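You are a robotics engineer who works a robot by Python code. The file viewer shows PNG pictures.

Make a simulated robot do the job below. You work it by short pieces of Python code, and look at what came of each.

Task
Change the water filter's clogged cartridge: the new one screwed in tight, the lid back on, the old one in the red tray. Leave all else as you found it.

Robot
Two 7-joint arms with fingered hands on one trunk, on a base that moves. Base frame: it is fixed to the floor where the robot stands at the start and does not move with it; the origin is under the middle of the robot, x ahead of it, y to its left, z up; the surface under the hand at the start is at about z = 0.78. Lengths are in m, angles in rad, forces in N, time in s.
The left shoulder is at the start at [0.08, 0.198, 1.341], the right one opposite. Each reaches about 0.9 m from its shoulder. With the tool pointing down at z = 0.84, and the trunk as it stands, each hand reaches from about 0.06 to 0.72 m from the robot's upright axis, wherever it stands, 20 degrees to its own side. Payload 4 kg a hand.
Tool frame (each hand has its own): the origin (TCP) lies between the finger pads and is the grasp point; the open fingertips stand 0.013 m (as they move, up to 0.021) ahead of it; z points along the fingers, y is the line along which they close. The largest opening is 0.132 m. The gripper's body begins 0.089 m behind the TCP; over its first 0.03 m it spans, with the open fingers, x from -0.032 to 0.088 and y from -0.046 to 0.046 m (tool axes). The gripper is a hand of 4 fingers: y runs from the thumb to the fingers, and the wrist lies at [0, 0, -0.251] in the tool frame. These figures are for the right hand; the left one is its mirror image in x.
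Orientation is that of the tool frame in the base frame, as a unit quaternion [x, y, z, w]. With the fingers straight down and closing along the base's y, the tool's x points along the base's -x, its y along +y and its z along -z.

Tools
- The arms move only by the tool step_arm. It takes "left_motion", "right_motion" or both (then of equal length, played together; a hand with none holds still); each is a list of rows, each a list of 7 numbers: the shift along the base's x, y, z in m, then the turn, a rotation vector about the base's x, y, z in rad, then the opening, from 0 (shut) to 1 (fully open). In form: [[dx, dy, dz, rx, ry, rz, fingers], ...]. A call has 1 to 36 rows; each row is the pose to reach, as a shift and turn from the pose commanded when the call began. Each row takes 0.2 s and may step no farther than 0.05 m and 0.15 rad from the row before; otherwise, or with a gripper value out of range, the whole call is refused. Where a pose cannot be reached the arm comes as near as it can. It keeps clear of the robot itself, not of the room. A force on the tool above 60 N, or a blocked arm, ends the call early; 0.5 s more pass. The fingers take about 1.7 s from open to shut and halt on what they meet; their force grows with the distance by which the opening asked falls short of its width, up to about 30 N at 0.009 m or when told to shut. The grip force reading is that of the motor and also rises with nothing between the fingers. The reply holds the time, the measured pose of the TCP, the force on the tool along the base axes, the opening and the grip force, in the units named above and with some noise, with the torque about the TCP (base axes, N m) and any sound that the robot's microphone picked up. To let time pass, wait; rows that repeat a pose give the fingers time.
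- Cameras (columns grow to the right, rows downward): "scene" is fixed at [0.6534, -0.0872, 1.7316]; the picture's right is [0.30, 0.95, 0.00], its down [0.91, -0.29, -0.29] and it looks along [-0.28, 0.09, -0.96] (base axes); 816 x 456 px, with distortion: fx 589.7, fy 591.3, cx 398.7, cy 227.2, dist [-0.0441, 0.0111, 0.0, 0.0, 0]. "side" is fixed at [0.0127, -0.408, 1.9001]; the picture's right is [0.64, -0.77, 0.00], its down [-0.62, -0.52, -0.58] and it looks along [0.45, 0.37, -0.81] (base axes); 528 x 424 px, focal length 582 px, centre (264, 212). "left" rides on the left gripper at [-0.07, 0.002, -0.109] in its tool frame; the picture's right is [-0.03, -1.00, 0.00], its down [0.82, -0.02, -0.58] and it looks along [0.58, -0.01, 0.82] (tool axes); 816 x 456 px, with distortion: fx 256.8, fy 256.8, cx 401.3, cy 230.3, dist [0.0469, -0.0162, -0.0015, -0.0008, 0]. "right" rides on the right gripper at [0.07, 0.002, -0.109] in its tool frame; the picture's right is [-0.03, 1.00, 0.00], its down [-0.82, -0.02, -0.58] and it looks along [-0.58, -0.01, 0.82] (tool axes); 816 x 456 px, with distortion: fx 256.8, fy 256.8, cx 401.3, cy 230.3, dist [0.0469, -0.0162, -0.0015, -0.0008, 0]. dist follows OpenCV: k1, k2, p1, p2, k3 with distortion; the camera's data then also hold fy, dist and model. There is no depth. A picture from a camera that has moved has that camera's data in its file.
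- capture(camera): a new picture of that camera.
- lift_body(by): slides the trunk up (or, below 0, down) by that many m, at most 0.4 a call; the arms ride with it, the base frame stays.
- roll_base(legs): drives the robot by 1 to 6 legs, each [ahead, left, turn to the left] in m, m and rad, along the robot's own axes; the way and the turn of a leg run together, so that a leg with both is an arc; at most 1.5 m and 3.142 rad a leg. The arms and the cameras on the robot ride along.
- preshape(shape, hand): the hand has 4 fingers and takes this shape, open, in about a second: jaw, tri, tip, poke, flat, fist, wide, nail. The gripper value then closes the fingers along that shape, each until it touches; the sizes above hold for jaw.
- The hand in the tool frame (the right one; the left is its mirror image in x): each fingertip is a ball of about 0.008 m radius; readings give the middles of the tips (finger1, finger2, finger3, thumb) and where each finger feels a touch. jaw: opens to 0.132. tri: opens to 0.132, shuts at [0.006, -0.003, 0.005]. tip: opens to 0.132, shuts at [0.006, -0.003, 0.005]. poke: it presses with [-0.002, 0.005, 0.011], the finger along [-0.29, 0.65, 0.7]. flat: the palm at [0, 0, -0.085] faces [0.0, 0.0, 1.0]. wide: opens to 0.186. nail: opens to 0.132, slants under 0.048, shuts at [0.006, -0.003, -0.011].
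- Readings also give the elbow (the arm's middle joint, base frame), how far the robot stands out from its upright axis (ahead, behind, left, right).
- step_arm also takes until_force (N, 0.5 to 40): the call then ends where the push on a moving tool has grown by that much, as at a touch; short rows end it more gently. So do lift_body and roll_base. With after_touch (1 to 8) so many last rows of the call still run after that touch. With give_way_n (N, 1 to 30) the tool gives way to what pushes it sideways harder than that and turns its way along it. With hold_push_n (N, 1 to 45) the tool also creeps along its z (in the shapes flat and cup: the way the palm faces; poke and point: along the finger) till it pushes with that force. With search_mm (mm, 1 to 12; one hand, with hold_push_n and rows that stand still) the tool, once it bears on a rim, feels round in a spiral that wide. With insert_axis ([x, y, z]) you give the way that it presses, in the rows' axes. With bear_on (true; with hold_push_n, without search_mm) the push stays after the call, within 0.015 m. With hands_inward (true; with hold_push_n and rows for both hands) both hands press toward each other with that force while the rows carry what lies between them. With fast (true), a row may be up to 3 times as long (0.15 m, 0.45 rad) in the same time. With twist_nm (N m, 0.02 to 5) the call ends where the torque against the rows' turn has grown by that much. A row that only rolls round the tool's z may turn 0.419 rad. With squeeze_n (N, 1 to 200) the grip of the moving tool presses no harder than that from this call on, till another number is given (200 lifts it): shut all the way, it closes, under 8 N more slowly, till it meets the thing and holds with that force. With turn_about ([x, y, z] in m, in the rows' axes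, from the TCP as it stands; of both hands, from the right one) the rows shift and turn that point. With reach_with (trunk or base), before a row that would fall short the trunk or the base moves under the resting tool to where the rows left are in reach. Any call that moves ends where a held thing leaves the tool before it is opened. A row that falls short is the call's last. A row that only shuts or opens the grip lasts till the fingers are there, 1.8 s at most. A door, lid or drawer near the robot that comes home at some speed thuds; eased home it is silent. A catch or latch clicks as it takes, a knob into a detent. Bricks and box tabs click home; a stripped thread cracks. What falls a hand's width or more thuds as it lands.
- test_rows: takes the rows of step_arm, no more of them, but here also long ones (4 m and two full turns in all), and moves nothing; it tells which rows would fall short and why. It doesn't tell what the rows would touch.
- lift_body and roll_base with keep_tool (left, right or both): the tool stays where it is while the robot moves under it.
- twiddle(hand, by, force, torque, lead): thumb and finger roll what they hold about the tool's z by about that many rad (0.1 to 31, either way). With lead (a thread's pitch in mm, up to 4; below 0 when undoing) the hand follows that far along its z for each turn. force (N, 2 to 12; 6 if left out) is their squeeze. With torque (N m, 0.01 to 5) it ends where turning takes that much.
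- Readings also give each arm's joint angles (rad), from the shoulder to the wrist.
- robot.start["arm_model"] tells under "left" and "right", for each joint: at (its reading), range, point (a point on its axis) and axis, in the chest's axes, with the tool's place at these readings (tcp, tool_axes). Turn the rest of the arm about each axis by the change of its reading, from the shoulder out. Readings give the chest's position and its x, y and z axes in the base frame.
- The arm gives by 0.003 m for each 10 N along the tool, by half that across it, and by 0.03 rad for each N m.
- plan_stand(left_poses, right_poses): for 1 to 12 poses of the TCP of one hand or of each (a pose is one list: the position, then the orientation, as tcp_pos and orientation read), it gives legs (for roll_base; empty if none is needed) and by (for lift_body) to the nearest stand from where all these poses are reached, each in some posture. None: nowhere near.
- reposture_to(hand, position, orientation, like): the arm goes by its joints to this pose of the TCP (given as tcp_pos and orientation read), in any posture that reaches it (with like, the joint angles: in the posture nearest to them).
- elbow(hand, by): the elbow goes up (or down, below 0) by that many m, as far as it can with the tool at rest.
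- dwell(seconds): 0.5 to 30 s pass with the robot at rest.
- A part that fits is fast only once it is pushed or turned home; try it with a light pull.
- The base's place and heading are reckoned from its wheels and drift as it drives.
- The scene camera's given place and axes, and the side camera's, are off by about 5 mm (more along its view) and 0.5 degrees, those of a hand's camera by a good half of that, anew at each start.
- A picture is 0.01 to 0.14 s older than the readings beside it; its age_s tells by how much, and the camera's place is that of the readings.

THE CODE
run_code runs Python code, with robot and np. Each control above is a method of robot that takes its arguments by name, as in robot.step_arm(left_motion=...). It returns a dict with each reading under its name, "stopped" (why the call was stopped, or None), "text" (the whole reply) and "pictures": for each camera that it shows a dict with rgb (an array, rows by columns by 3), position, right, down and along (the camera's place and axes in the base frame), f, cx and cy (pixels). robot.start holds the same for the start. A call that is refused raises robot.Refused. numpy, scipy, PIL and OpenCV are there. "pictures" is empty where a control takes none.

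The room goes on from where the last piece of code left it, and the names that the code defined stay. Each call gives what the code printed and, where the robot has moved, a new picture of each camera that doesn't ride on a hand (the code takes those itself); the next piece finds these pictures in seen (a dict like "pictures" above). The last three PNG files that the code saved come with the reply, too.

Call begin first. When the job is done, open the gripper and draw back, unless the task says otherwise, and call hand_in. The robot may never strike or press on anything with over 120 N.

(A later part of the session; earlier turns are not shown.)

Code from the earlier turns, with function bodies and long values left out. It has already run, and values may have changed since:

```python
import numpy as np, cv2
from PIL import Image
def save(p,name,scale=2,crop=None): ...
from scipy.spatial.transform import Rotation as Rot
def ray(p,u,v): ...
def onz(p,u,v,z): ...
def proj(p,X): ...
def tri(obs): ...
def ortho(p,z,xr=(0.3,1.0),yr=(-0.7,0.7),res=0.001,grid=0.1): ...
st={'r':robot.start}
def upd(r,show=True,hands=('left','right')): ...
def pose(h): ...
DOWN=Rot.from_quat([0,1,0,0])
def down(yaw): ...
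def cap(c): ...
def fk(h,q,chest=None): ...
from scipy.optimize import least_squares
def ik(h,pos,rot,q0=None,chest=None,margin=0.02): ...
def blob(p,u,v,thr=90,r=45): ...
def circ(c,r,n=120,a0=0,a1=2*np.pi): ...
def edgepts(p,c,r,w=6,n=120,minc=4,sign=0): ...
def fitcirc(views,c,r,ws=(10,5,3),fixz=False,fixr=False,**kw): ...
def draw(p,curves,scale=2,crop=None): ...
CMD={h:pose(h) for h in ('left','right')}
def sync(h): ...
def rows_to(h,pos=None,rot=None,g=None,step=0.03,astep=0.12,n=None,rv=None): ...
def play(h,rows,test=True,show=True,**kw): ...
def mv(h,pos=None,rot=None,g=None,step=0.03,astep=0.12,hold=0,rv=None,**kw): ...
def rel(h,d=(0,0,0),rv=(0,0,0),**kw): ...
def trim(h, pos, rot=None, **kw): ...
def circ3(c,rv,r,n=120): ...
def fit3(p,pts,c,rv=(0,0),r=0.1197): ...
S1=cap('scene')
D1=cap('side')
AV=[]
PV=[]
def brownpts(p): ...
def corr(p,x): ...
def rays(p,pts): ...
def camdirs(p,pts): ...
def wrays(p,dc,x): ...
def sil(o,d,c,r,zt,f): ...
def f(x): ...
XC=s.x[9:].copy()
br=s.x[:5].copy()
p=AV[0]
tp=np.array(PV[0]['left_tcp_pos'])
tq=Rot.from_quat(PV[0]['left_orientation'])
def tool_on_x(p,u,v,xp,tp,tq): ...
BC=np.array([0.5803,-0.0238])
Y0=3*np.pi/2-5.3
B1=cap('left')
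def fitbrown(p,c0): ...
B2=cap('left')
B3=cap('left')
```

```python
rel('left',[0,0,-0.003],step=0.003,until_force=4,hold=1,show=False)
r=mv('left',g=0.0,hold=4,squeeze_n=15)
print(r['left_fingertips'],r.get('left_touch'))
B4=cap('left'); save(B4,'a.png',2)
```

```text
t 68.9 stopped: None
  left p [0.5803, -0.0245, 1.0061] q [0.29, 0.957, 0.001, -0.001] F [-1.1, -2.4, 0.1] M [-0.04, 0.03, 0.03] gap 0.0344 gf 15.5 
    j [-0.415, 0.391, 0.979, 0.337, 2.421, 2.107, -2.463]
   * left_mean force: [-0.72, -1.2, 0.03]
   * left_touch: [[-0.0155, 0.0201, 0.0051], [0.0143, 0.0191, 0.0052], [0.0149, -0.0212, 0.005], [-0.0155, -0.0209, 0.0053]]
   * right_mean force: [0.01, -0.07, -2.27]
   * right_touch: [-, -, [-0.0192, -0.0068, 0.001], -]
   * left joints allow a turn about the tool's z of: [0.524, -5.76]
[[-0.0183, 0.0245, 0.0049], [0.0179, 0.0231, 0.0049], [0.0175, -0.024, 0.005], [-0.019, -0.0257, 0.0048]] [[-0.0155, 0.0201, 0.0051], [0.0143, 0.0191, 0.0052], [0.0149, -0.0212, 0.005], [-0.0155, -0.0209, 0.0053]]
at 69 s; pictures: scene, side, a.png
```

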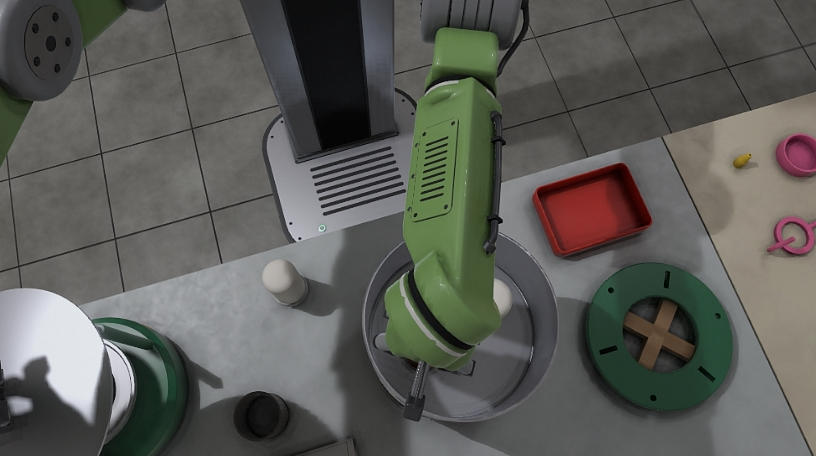

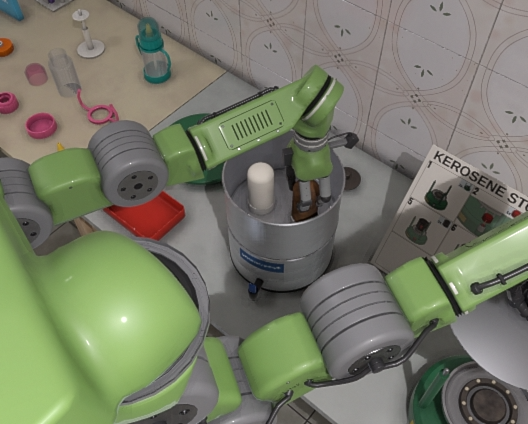

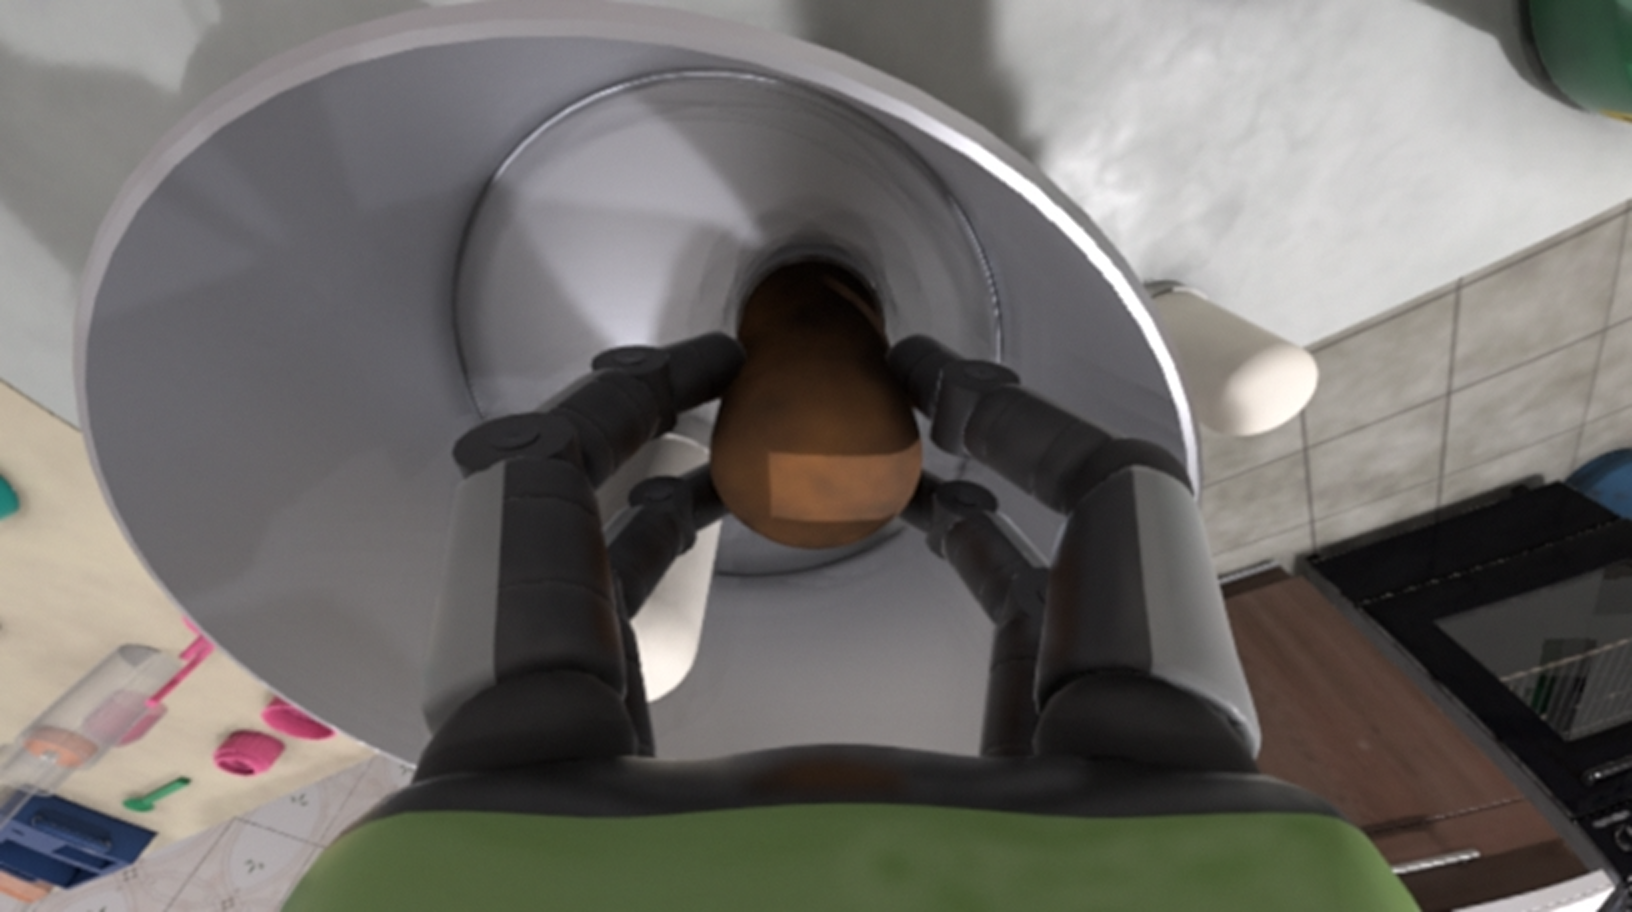

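```python
SEAT=CMD['left'][0].copy(); SEATm=pose('left')[0].copy(); print(SEAT,SEATm)
r=mv('left',g=0.0,hold=2,squeeze_n=30)
def brief(r,h='left'):
    p,q=pose(h); yaw=(q*DOWN.inv()).as_rotvec()
    print('t',r['time'],'p',p,'rv',yaw.round(3),'F',r.get(h+'_mean force',r[h+'_wrist_force']),'M',r[h+'_moment'],'gap',r[h+'_finger_gap'],'gf',r[h+'_grip_force'],'j7',r[h+'_joint angles'][6],r['stopped'] or '',[l for l in r['text'].split('\n') if 'sound' in l or 'heard' in l])
for i in range(4):
    r=rel('left',rv=[0,0,0.08],astep=0.04,twist_nm=1.2,show=False); brief(r)
    if r['stopped']: break
print(r['left_fingertips'],r.get('left_touch'))
B5=cap('left'); save(B5,'a.png',2); save(cap('side'),'b.png',5,(220,90,380,300))
```

```text
[ 0.5818 -0.023   1.005 ] [ 0.5803 -0.0245  1.0061]
t 69.7 stopped: None
  left p [0.5801, -0.0242, 1.0058] q [0.29, 0.957, 0.001, -0.001] F [-3.1, -2.4, -0.3] M [-0.08, 0.0, -0.2] gap 0.033 gf 30.3 
    j [-0.415, 0.393, 0.977, 0.335, 2.423, 2.107, -2.464]
   * left_mean force: [-1.91, -1.59, -0.22]
   * left_touch: [[-0.0157, 0.0203, 0.0051], [0.0141, 0.0194, 0.0049], [0.0153, -0.0201, 0.0047], [-0.0167, -0.0214, 0.0052]]
   * right_mean force: [-0.03, -0.24, -2.42]
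   * right_touch: [-, -, [-0.0189, -0.0072, 0.0016], -]
   * left joints allow a turn about the tool's z of: [0.524, -5.76]
t 70.4 p [ 0.58   -0.0243  1.0058] rv [ 0.     0.    -0.518] F [-2.4, -0.7, -1.2] M [-0.01, 0.05, -0.31] gap 0.033 gf 30.1 j7 -2.395  []
t 71.2 p [ 0.5799 -0.0244  1.0059] rv [-0.002 -0.002 -0.431] F [-2.7, -1.4, 0.1] M [0.0, 0.0, -0.32] gap 0.033 gf 29.8 j7 -2.314  []
t 72.0 p [ 0.5801 -0.0246  1.0059] rv [ 0.     0.004 -0.358] F [-3.1, -1.6, 0.0] M [-0.01, -0.05, -0.19] gap 0.0331 gf 30.0 j7 -2.244  []
t 72.9 p [ 0.58   -0.0247  1.0059] rv [-0.002  0.    -0.271] F [-4.1, -2.4, -0.7] M [0.0, 0.01, -0.14] gap 0.0331 gf 30.6 j7 -2.166  []
[[-0.018, 0.0237, 0.005], [0.0181, 0.0219, 0.004], [0.0186, -0.0232, 0.0042], [-0.0192, -0.024, 0.0045]] [[-0.0157, 0.0202, 0.005], [0.016, 0.0184, 0.0042], [0.0156, -0.0197, 0.0052], [-0.0159, -0.0209, 0.0041]]
at 73 s; pictures: scene, side, a.png, b.png
```

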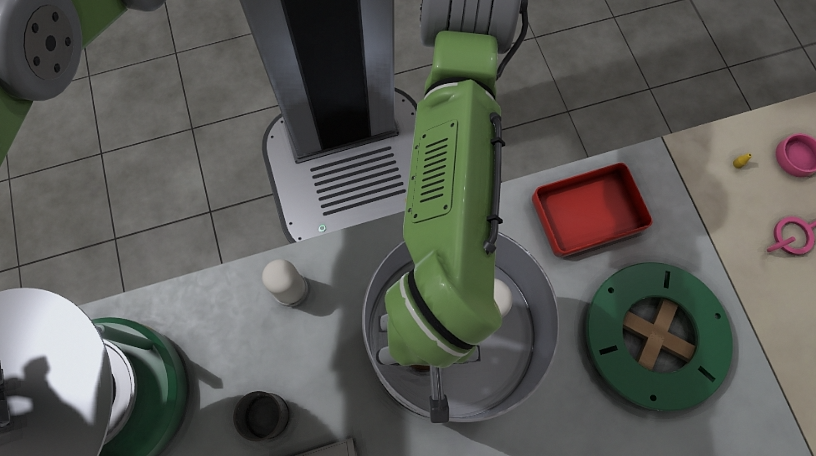

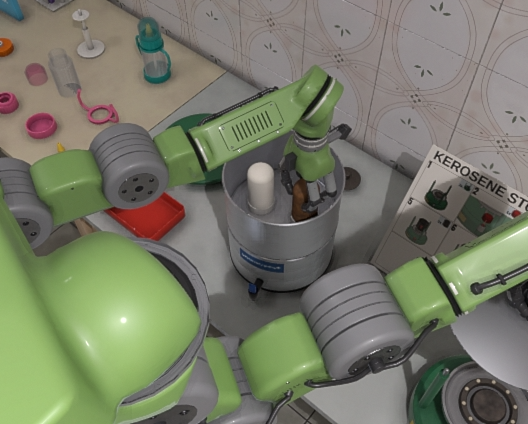

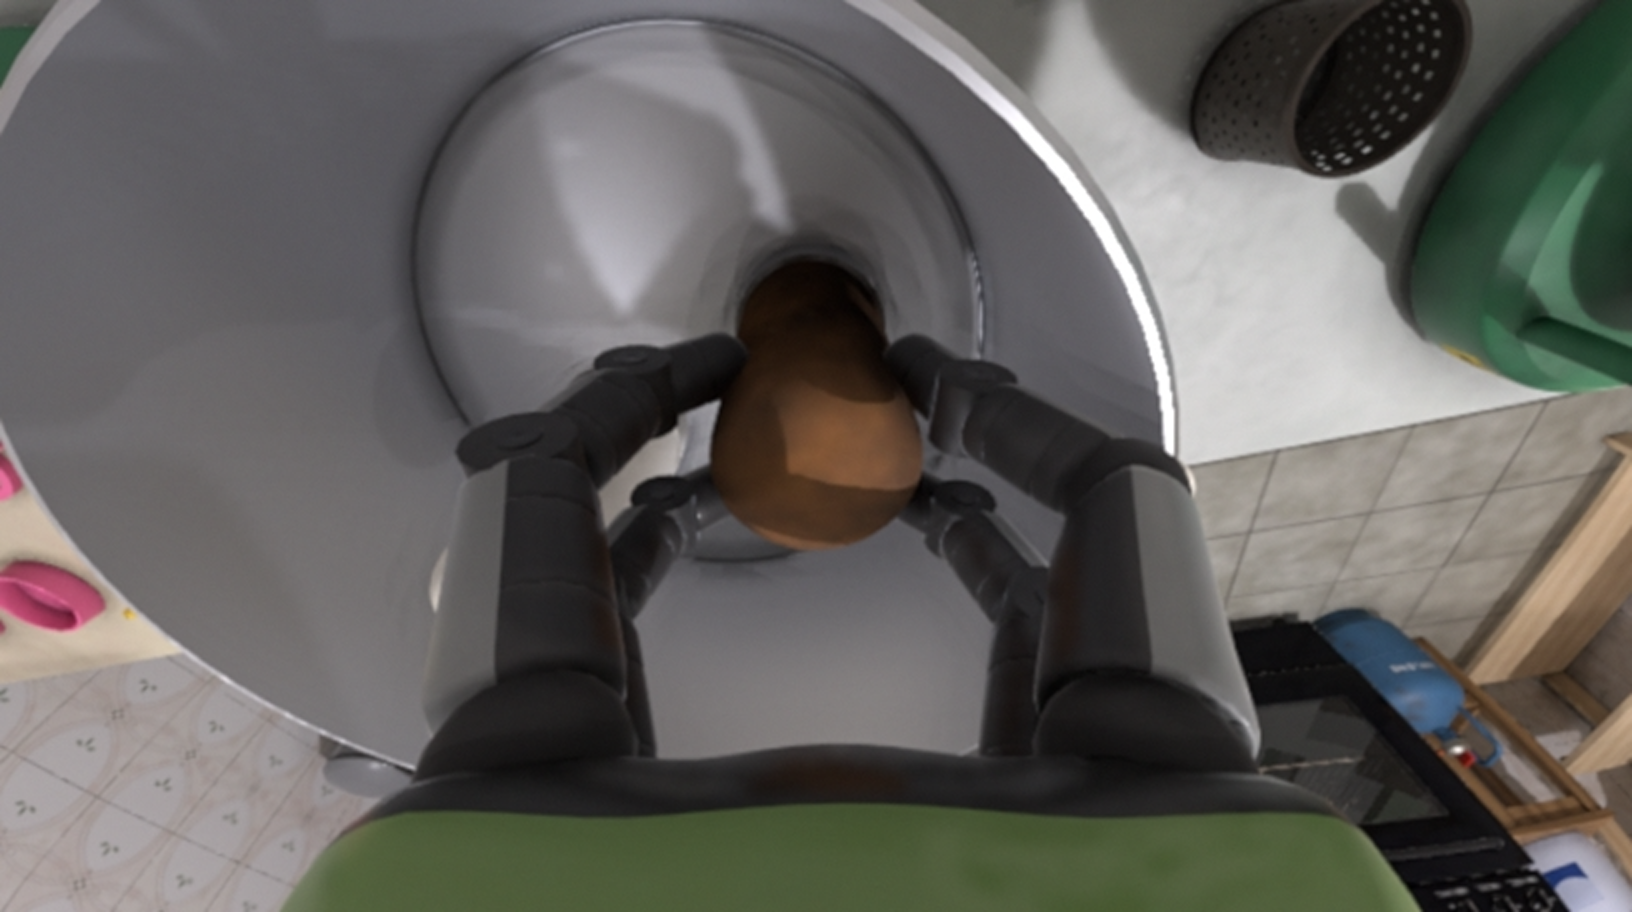

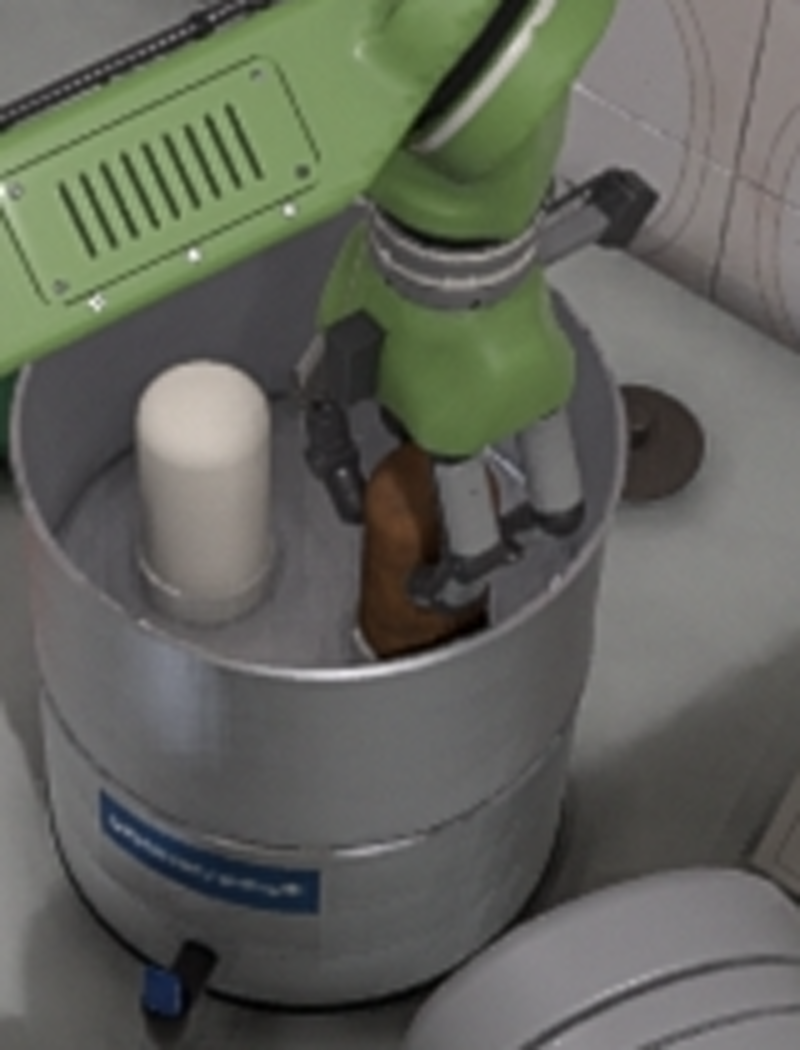

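```python
TURN=0.32; LOG=[]
def screwstep(da,fz,kz=0.0003,kxy=0.00015,lead=0.003,**kw):
    global TURN
    r=st['r']; F=np.array(r.get('left_mean force',r['left_wrist_force']))
    d=np.array([F[0]*kxy,F[1]*kxy,(F[2]-fz)*kz+lead*da/(2*np.pi)]); d=np.clip(d,-0.0015,0.0015)
    r=rel('left',d,rv=[0,0,da],astep=0.12,hold=2,show=False,**kw); TURN+=da
    print('turn %.2f cmd'%TURN,CMD['left'][0],end=' '); brief(r); LOG.append((TURN,CMD['left'][0].copy(),r))
    return r
for i in range(7):
    r=screwstep(0.35,-3.0,twist_nm=0.6)
    if r['stopped'] or np.linalg.norm(r['left_wrist_force'])>15: break
print(r['left_fingertips'],r.get('left_touch'))
B5=cap('left'); save(B5,'a.png',2); save(cap('side'),'b.png',5,(220,90,380,300))
```

```text
turn 0.67 cmd [ 0.5812 -0.0234  1.0059] t 74.4 p [ 0.5798 -0.025   1.006 ] rv [-0.002  0.002  0.088] F [-1.49, -3.68, -0.15] M [-0.02, -0.02, -0.05] gap 0.0332 gf 30.1 j7 -1.827  []
turn 1.02 cmd [ 0.581  -0.0239  1.0069] t 75.9 p [ 0.5803 -0.0242  1.006 ] rv [-0.002  0.002  0.436] F [0.45, -2.01, -2.32] M [-0.05, -0.05, -0.01] gap 0.0332 gf 30.0 j7 -1.501  []
turn 1.37 cmd [ 0.581  -0.0242  1.0073] t 77.4 p [ 0.5805 -0.0246  1.0061] rv [0.002 0.    0.782] F [-0.17, -1.56, -3.53] M [-0.03, -0.02, 0.0] gap 0.0333 gf 30.0 j7 -1.168  []
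turn 1.72 cmd [ 0.581  -0.0244  1.0073] t 78.9 p [ 0.5804 -0.025   1.0064] rv [ 0.002 -0.002  1.139] F [0.63, -2.18, -2.98] M [0.0, 0.02, -0.03] gap 0.0333 gf 29.7 j7 -0.833  []
turn 2.07 cmd [ 0.5811 -0.0248  1.0074] t 80.4 p [ 0.5809 -0.0253  1.0065] rv [ 0.    -0.004  1.482] F [-0.14, -1.51, -3.0] M [0.01, 0.06, 0.0] gap 0.0331 gf 29.8 j7 -0.508  []
turn 2.42 cmd [ 0.5811 -0.025   1.0076] t 81.9 p [ 0.5809 -0.0253  1.0067] rv [ 0.005 -0.002  1.833] F [0.19, -1.76, -5.0] M [-0.01, 0.03, 0.02] gap 0.0331 gf 29.8 j7 -0.178  []
turn 2.77 cmd [ 0.5811 -0.0253  1.0072] t 83.4 p [ 0.5813 -0.0266  1.0064] rv [ 0.002 -0.005  2.186] F [-0.27, -1.64, -3.52] M [-0.06, 0.04, -0.02] gap 0.0331 gf 30.1 j7 0.154  []
[[-0.018, 0.0237, 0.005], [0.0181, 0.0219, 0.004], [0.0179, -0.0233, 0.0039], [-0.0192, -0.024, 0.0045]] [[-0.0162, 0.02, 0.0049], [0.0153, 0.019, 0.0039], [0.0145, -0.0201, 0.0031], [-0.0158, -0.0214, 0.0043]]
at 83 s; pictures: scene, side, a.png, b.png
```

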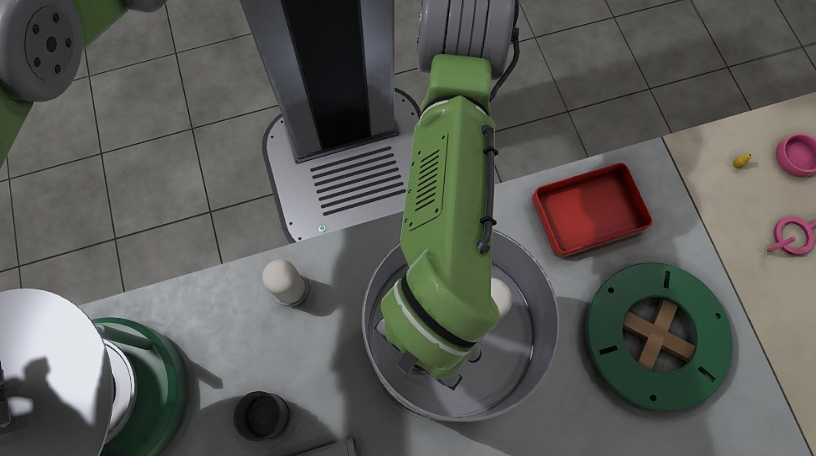

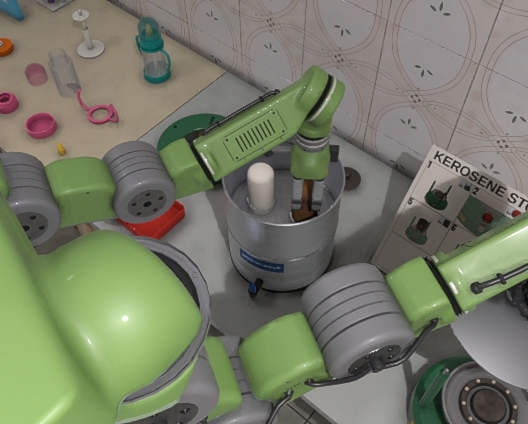

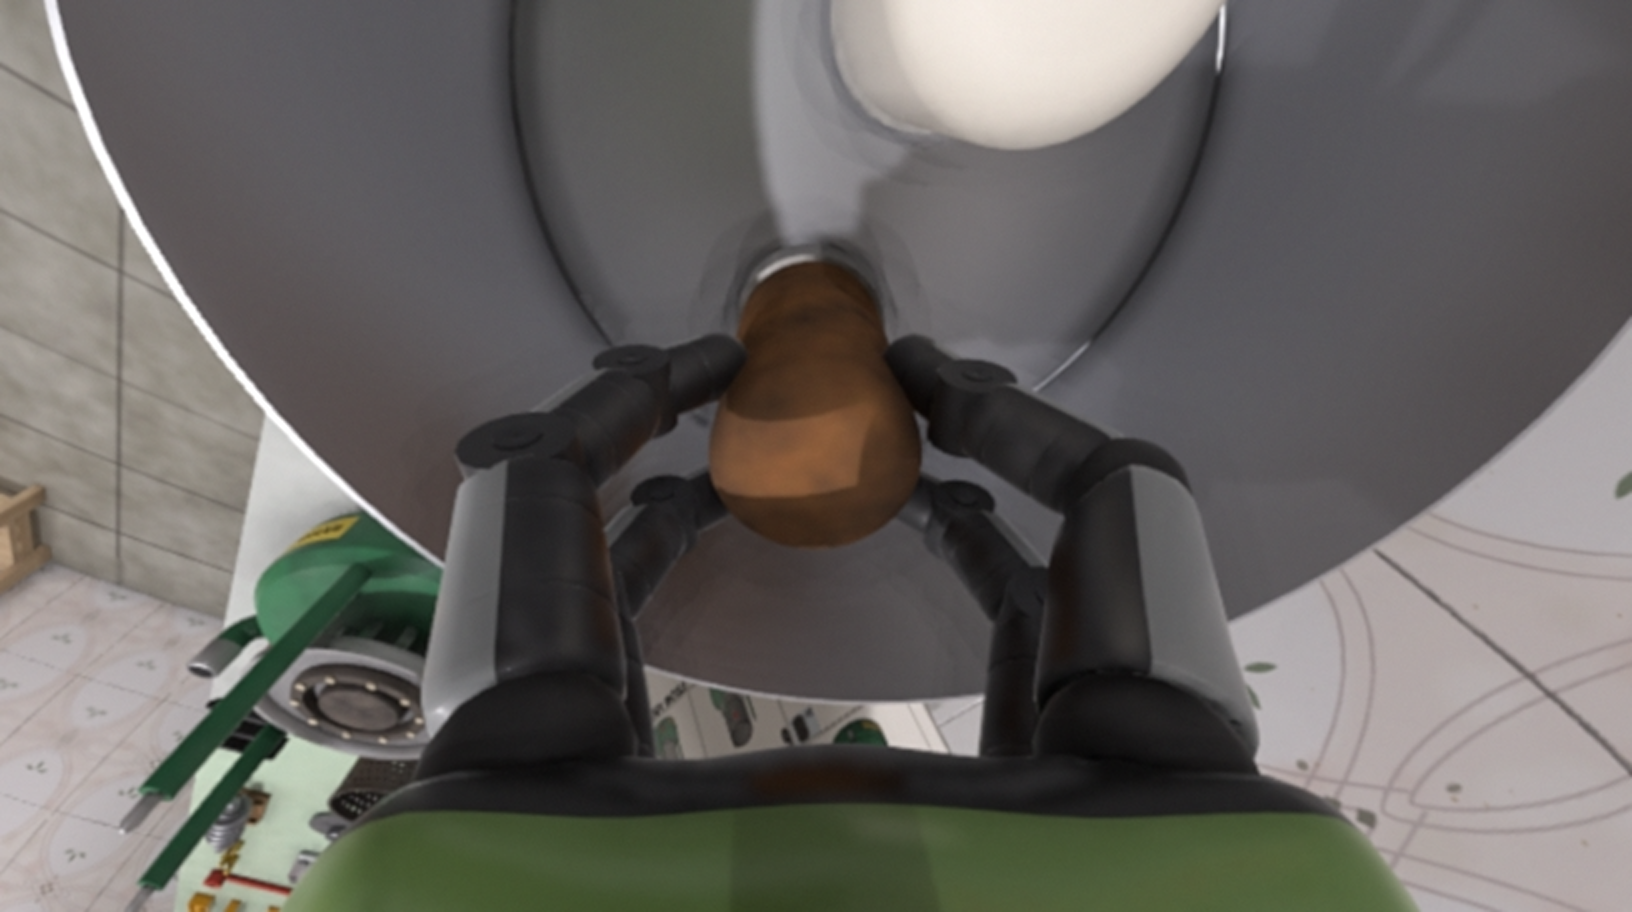

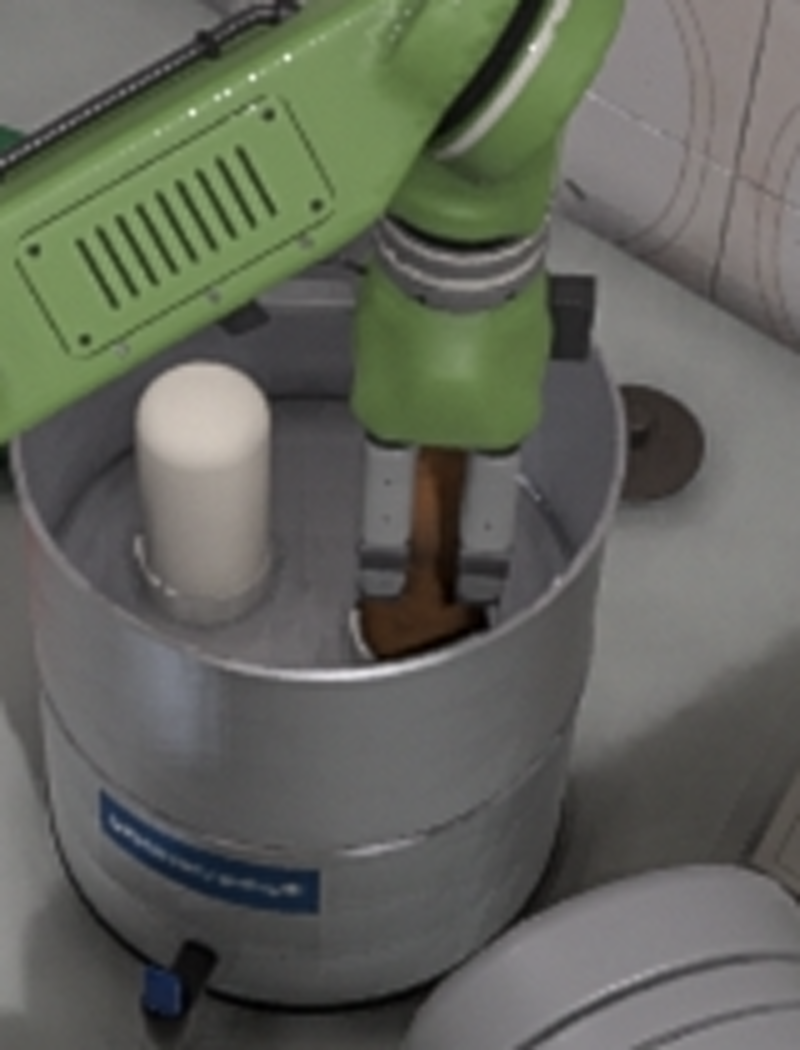

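```python
for i in range(7):
    r=screwstep(0.35,-3.5,twist_nm=0.6)
    if r['stopped'] or np.linalg.norm(r['left_wrist_force'])>15 or r['left_joint angles'][6]>2.55 or CMD['left'][0][2]>1.014: break
print(r['left_fingertips'],r.get('left_touch'))
B5=cap('left'); save(B5,'a.png',2); save(cap('side'),'b.png',5,(220,90,380,300))
```

```text
turn 3.12 cmd [ 0.5811 -0.0255  1.0073] t 84.9 p [ 0.5814 -0.0264  1.0065] rv [ 0.003 -0.     2.537] F [2.39, -2.63, -3.19] M [-0.03, 0.02, -0.03] gap 0.0331 gf 30.3 j7 0.483  []
turn 3.47 cmd [ 0.5814 -0.0259  1.0076] t 86.4 p [ 0.5812 -0.0264  1.0066] rv [ 0.003 -0.003  2.891] F [0.5, 1.46, -3.49] M [0.03, 0.01, 0.0] gap 0.0331 gf 29.5 j7 0.822  []
turn 3.82 cmd [ 0.5815 -0.0257  1.0078] t 87.9 p [ 0.581  -0.0256  1.0089] rv [ 0.     0.003 -3.046] F [0.7, 2.53, -2.3] M [-0.02, 0.01, -0.02] gap 0.0331 gf 30.1 j7 1.152  []
turn 4.17 cmd [ 0.5816 -0.0253  1.0083] t 89.4 p [ 0.5809 -0.0252  1.0091] rv [-0.003  0.003 -2.694] F [0.4, 2.63, -4.36] M [0.0, 0.01, -0.03] gap 0.0331 gf 29.8 j7 1.484  []
turn 4.52 cmd [ 0.5817 -0.0249  1.0082] t 90.9 p [ 0.5803 -0.0247  1.0083] rv [-0.01   0.003 -2.351] F [-0.09, 1.73, -5.72] M [-0.08, -0.06, 0.0] gap 0.0331 gf 30.1 j7 1.808  []
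turn 4.87 cmd [ 0.5816 -0.0247  1.0077] t 92.4 p [ 0.5801 -0.0244  1.0083] rv [-0.007  0.002 -1.996] F [-0.29, 1.57, -2.84] M [0.0, -0.05, -0.03] gap 0.0331 gf 30.3 j7 2.152  []
turn 5.22 cmd [ 0.5816 -0.0244  1.0081] t 93.9 p [ 0.58   -0.0243  1.0085] rv [-0.004  0.002 -1.649] F [-2.29, 1.49, -3.24] M [-0.04, -0.08, -0.01] gap 0.0331 gf 30.2 j7 2.485  []
[[-0.018, 0.0237, 0.005], [0.0181, 0.0219, 0.004], [0.0179, -0.0233, 0.0039], [-0.0192, -0.024, 0.0045]] [[-0.0162, 0.0208, 0.0051], [0.0154, 0.0187, 0.004], [0.0155, -0.0197, 0.0045], [-0.0168, -0.0212, 0.0041]]
at 94 s; pictures: scene, side, a.png, b.png
```

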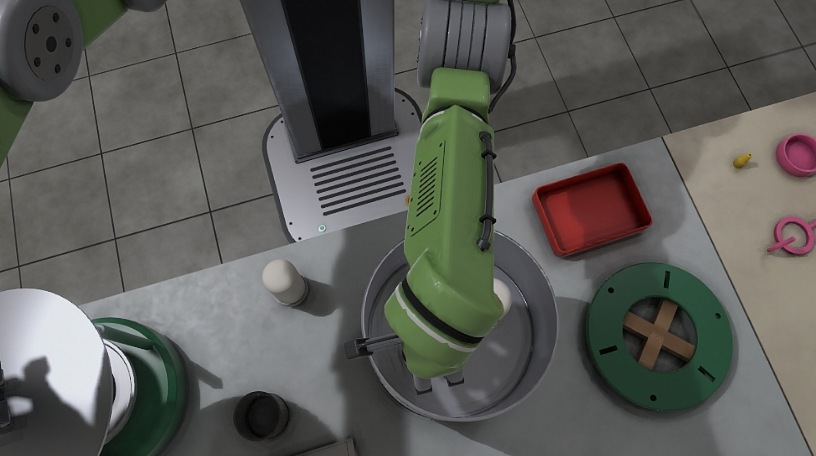

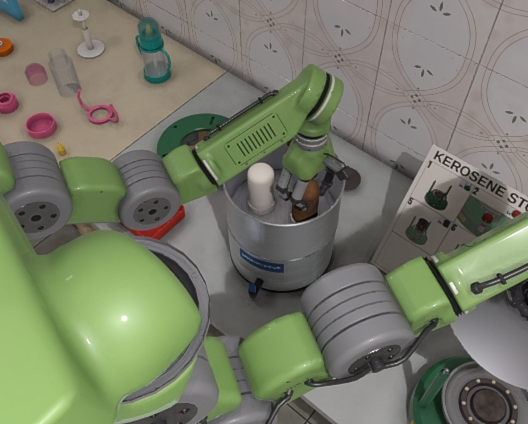

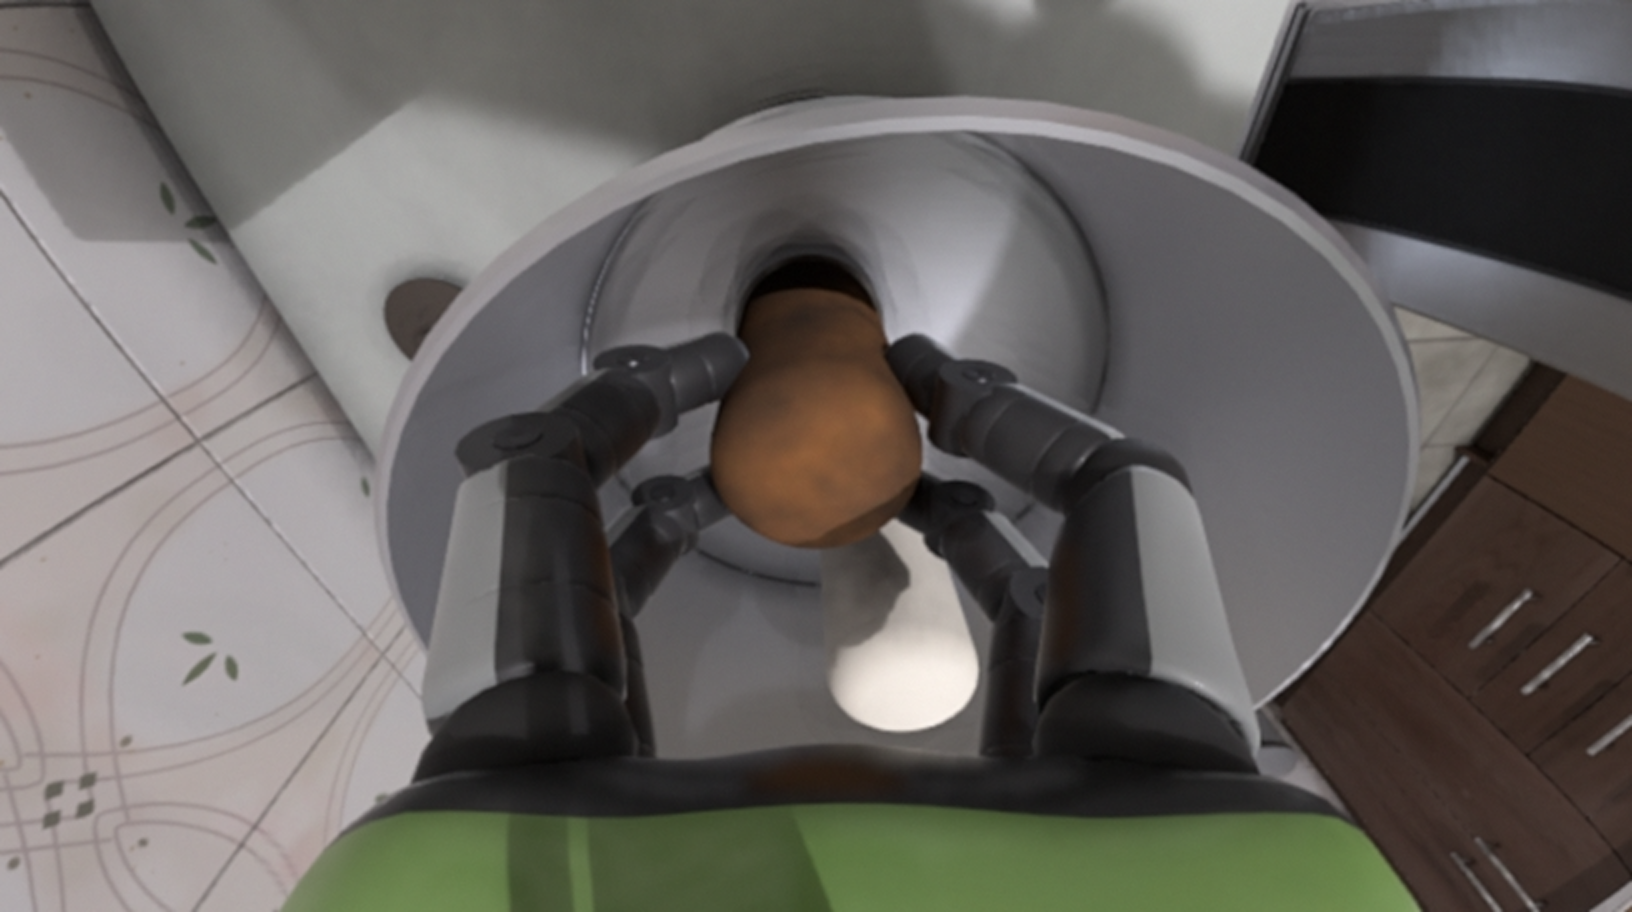

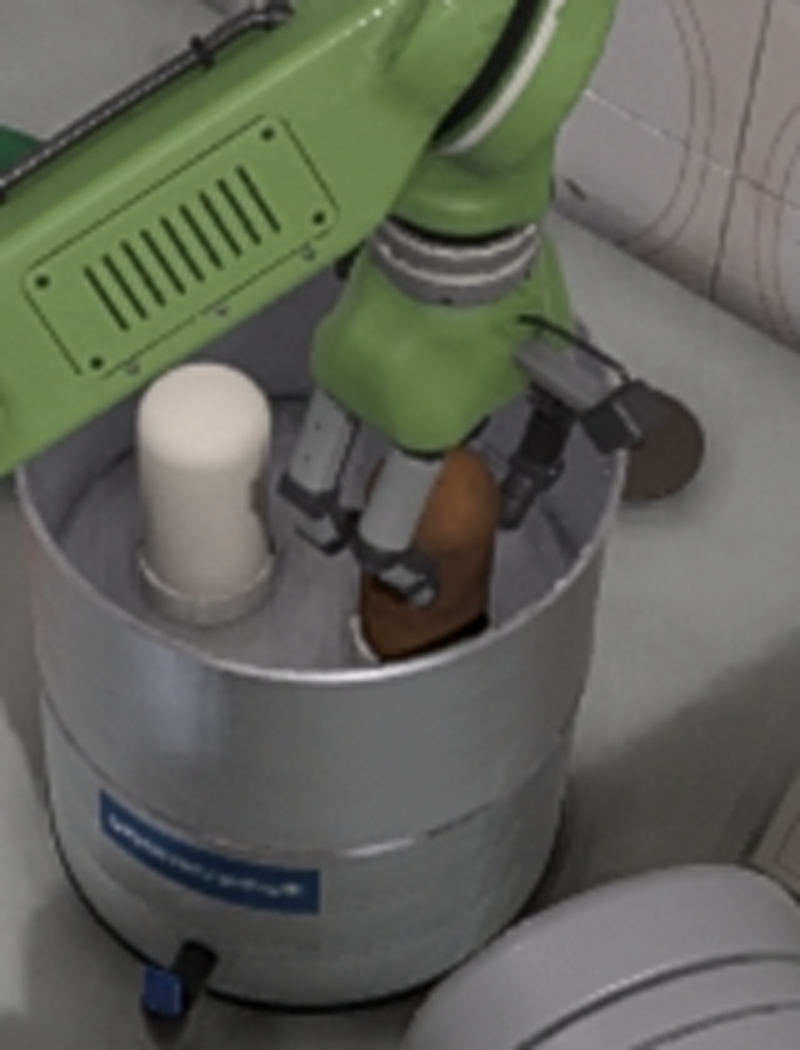

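```python
S2=cap('scene');D2=cap('side')
def rimS(p): return fitcirc([p],[0.578,0.013,1.037],0.1135,fixz=True,fixr=True,ws=(3,2),sign=1)[0][:2]
print(rimS(S1),rimS(S2))
def blend(a,b,crop,scale):
    x0,y0,x1,y1=crop; ga=a['rgb'].mean(2)[y0:y1,x0:x1]; gb=b['rgb'].mean(2)[y0:y1,x0:x1]
    im=np.stack([ga,gb,gb],2).astype(np.uint8); return cv2.resize(im,None,fx=scale,fy=scale,interpolation=cv2.INTER_CUBIC)
Image.fromarray(blend(S1,S2,(340,200,600,440),4)).save('a.png')
Image.fromarray(blend(D1,D2,(200,120,380,320),5)).save('b.png')
```

```text
[0.5782 0.0133] [0.5774 0.0126]
at 94 s; pictures: a.png, b.png
```

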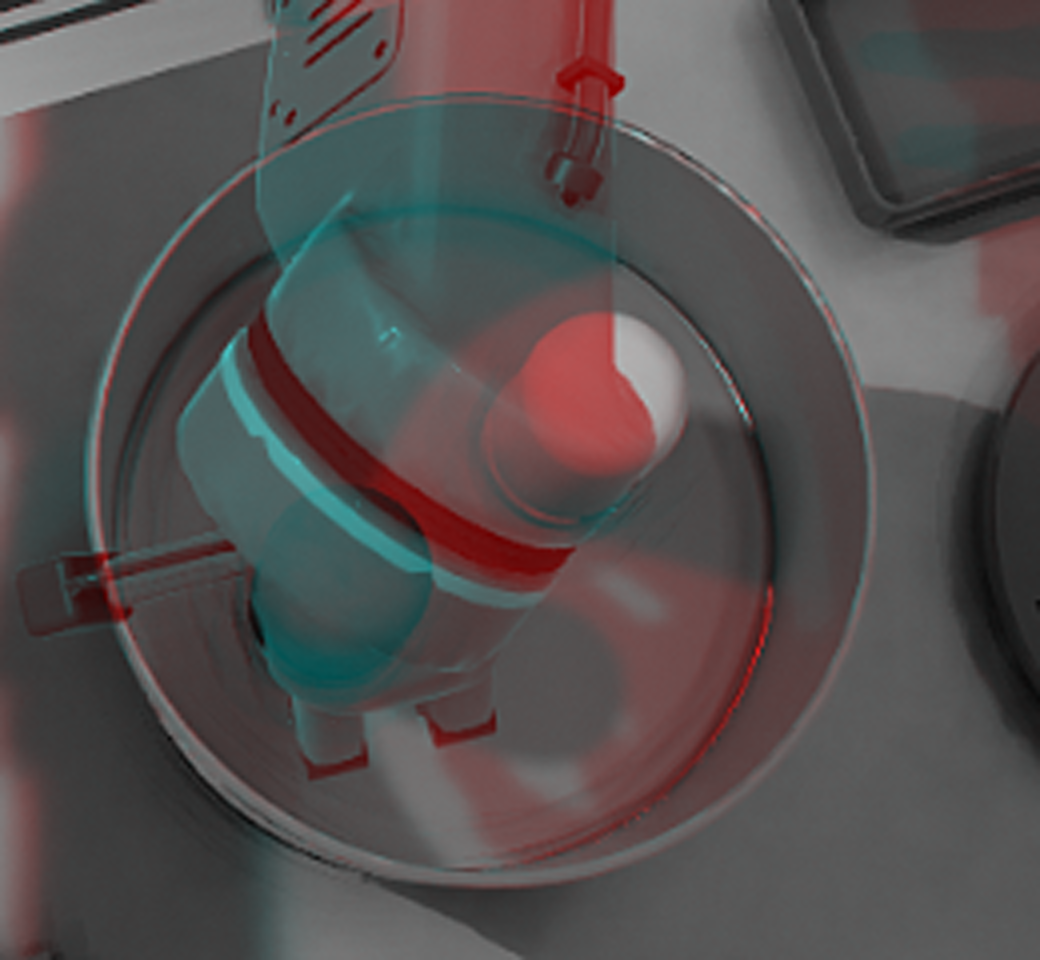

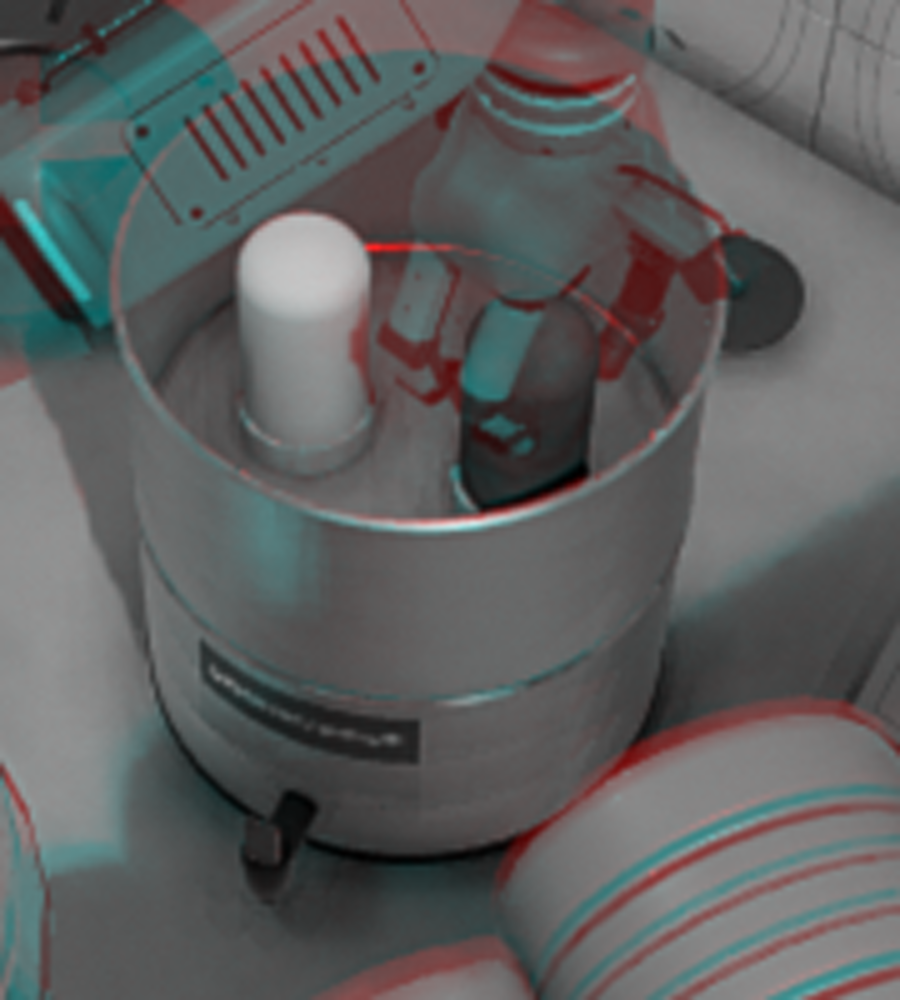

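```python
r=screwstep(0.2,-2.0,twist_nm=0.6)
def regrip(da,zg,sq=25):
    p=CMD['left'][0].copy()
    r=mv('left',g=0.4,hold=3,show=False); brief(r)
    r=mv('left',[p[0],p[1],1.058],step=0.012,show=False); brief(r)
    n=int(np.ceil(abs(da)/2.8))
    for k in range(n): r=rel('left',rv=[0,0,da/n],astep=0.3,show=False)
    r=mv('left',hold=2,show=False); brief(r)
    r=mv('left',[p[0],p[1],zg],step=0.005,until_force=4,hold=2,show=False); brief(r)
    if r['stopped']: return r
    r=mv('left',g=0.0,hold=3,squeeze_n=12,show=False); brief(r); print(r.get('left_touch'))
    r=mv('left',g=0.0,hold=2,squeeze_n=sq,show=False); brief(r); print(r.get('left_touch'))
    return r
r=regrip(-5.3,1.007)
B5=cap('left'); save(B5,'a.png',2); print(rimS(cap('scene')))
```

```text
turn 5.42 cmd [ 0.5813 -0.0242  1.0078] t 95.2 p [ 0.5801 -0.0243  1.0085] rv [-0.004  0.002 -1.443] F [-2.75, 0.79, -2.48] M [-0.05, -0.1, -0.05] gap 0.0331 gf 29.5 j7 2.684  []
t 97.3 p [ 0.5801 -0.0235  1.007 ] rv [-0.007  0.004 -1.445] F [-0.24, -0.04, -0.08] M [-0.05, 0.0, 0.0] gap 0.0539 gf 0.0 j7 2.683  []
t 98.8 p [ 0.5823 -0.0245  1.0604] rv [-0.002  0.004 -1.446] F [0.6, -0.5, -0.4] M [0.02, 0.0, 0.01] gap 0.0539 gf 0.2 j7 2.477  []
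t 104.0 p [ 0.5802 -0.0249  1.0598] rv [ 0.002  0.002 -0.466] F [0.27, 0.05, -0.03] M [0.02, -0.02, -0.03] gap 0.0539 gf 0.0 j7 -2.403  []
t 106.8 p [ 0.581  -0.0248  1.0084] rv [ 0.002  0.002 -0.464] F [0.32, 0.05, -0.45] M [0.04, 0.0, 0.02] gap 0.0539 gf 0.0 j7 -2.325  []
t 108.4 p [ 0.581  -0.0247  1.0082] rv [ 0.002  0.002 -0.464] F [0.1, -0.17, 0.05] M [0.01, -0.01, 0.02] gap 0.0373 gf 8.7 j7 -2.325  []
[[-0.015, 0.0192, 0.0049], [0.0147, 0.0186, 0.0051], [0.015, -0.0217, 0.0044], [-0.0139, -0.0226, 0.0049]]
t 109.1 p [ 0.581  -0.0247  1.008 ] rv [ 0.002  0.002 -0.464] F [-0.02, 0.04, 0.08] M [0.01, 0.01, 0.05] gap 0.0356 gf 18.0 j7 -2.325  []
[[-0.0157, 0.0186, 0.0054], [0.0149, 0.0176, 0.0047], [0.0164, -0.0217, 0.005], [-0.0164, -0.0214, 0.0054]]
[0.5776 0.0125]
at 109 s; pictures: scene, side, a.png
```

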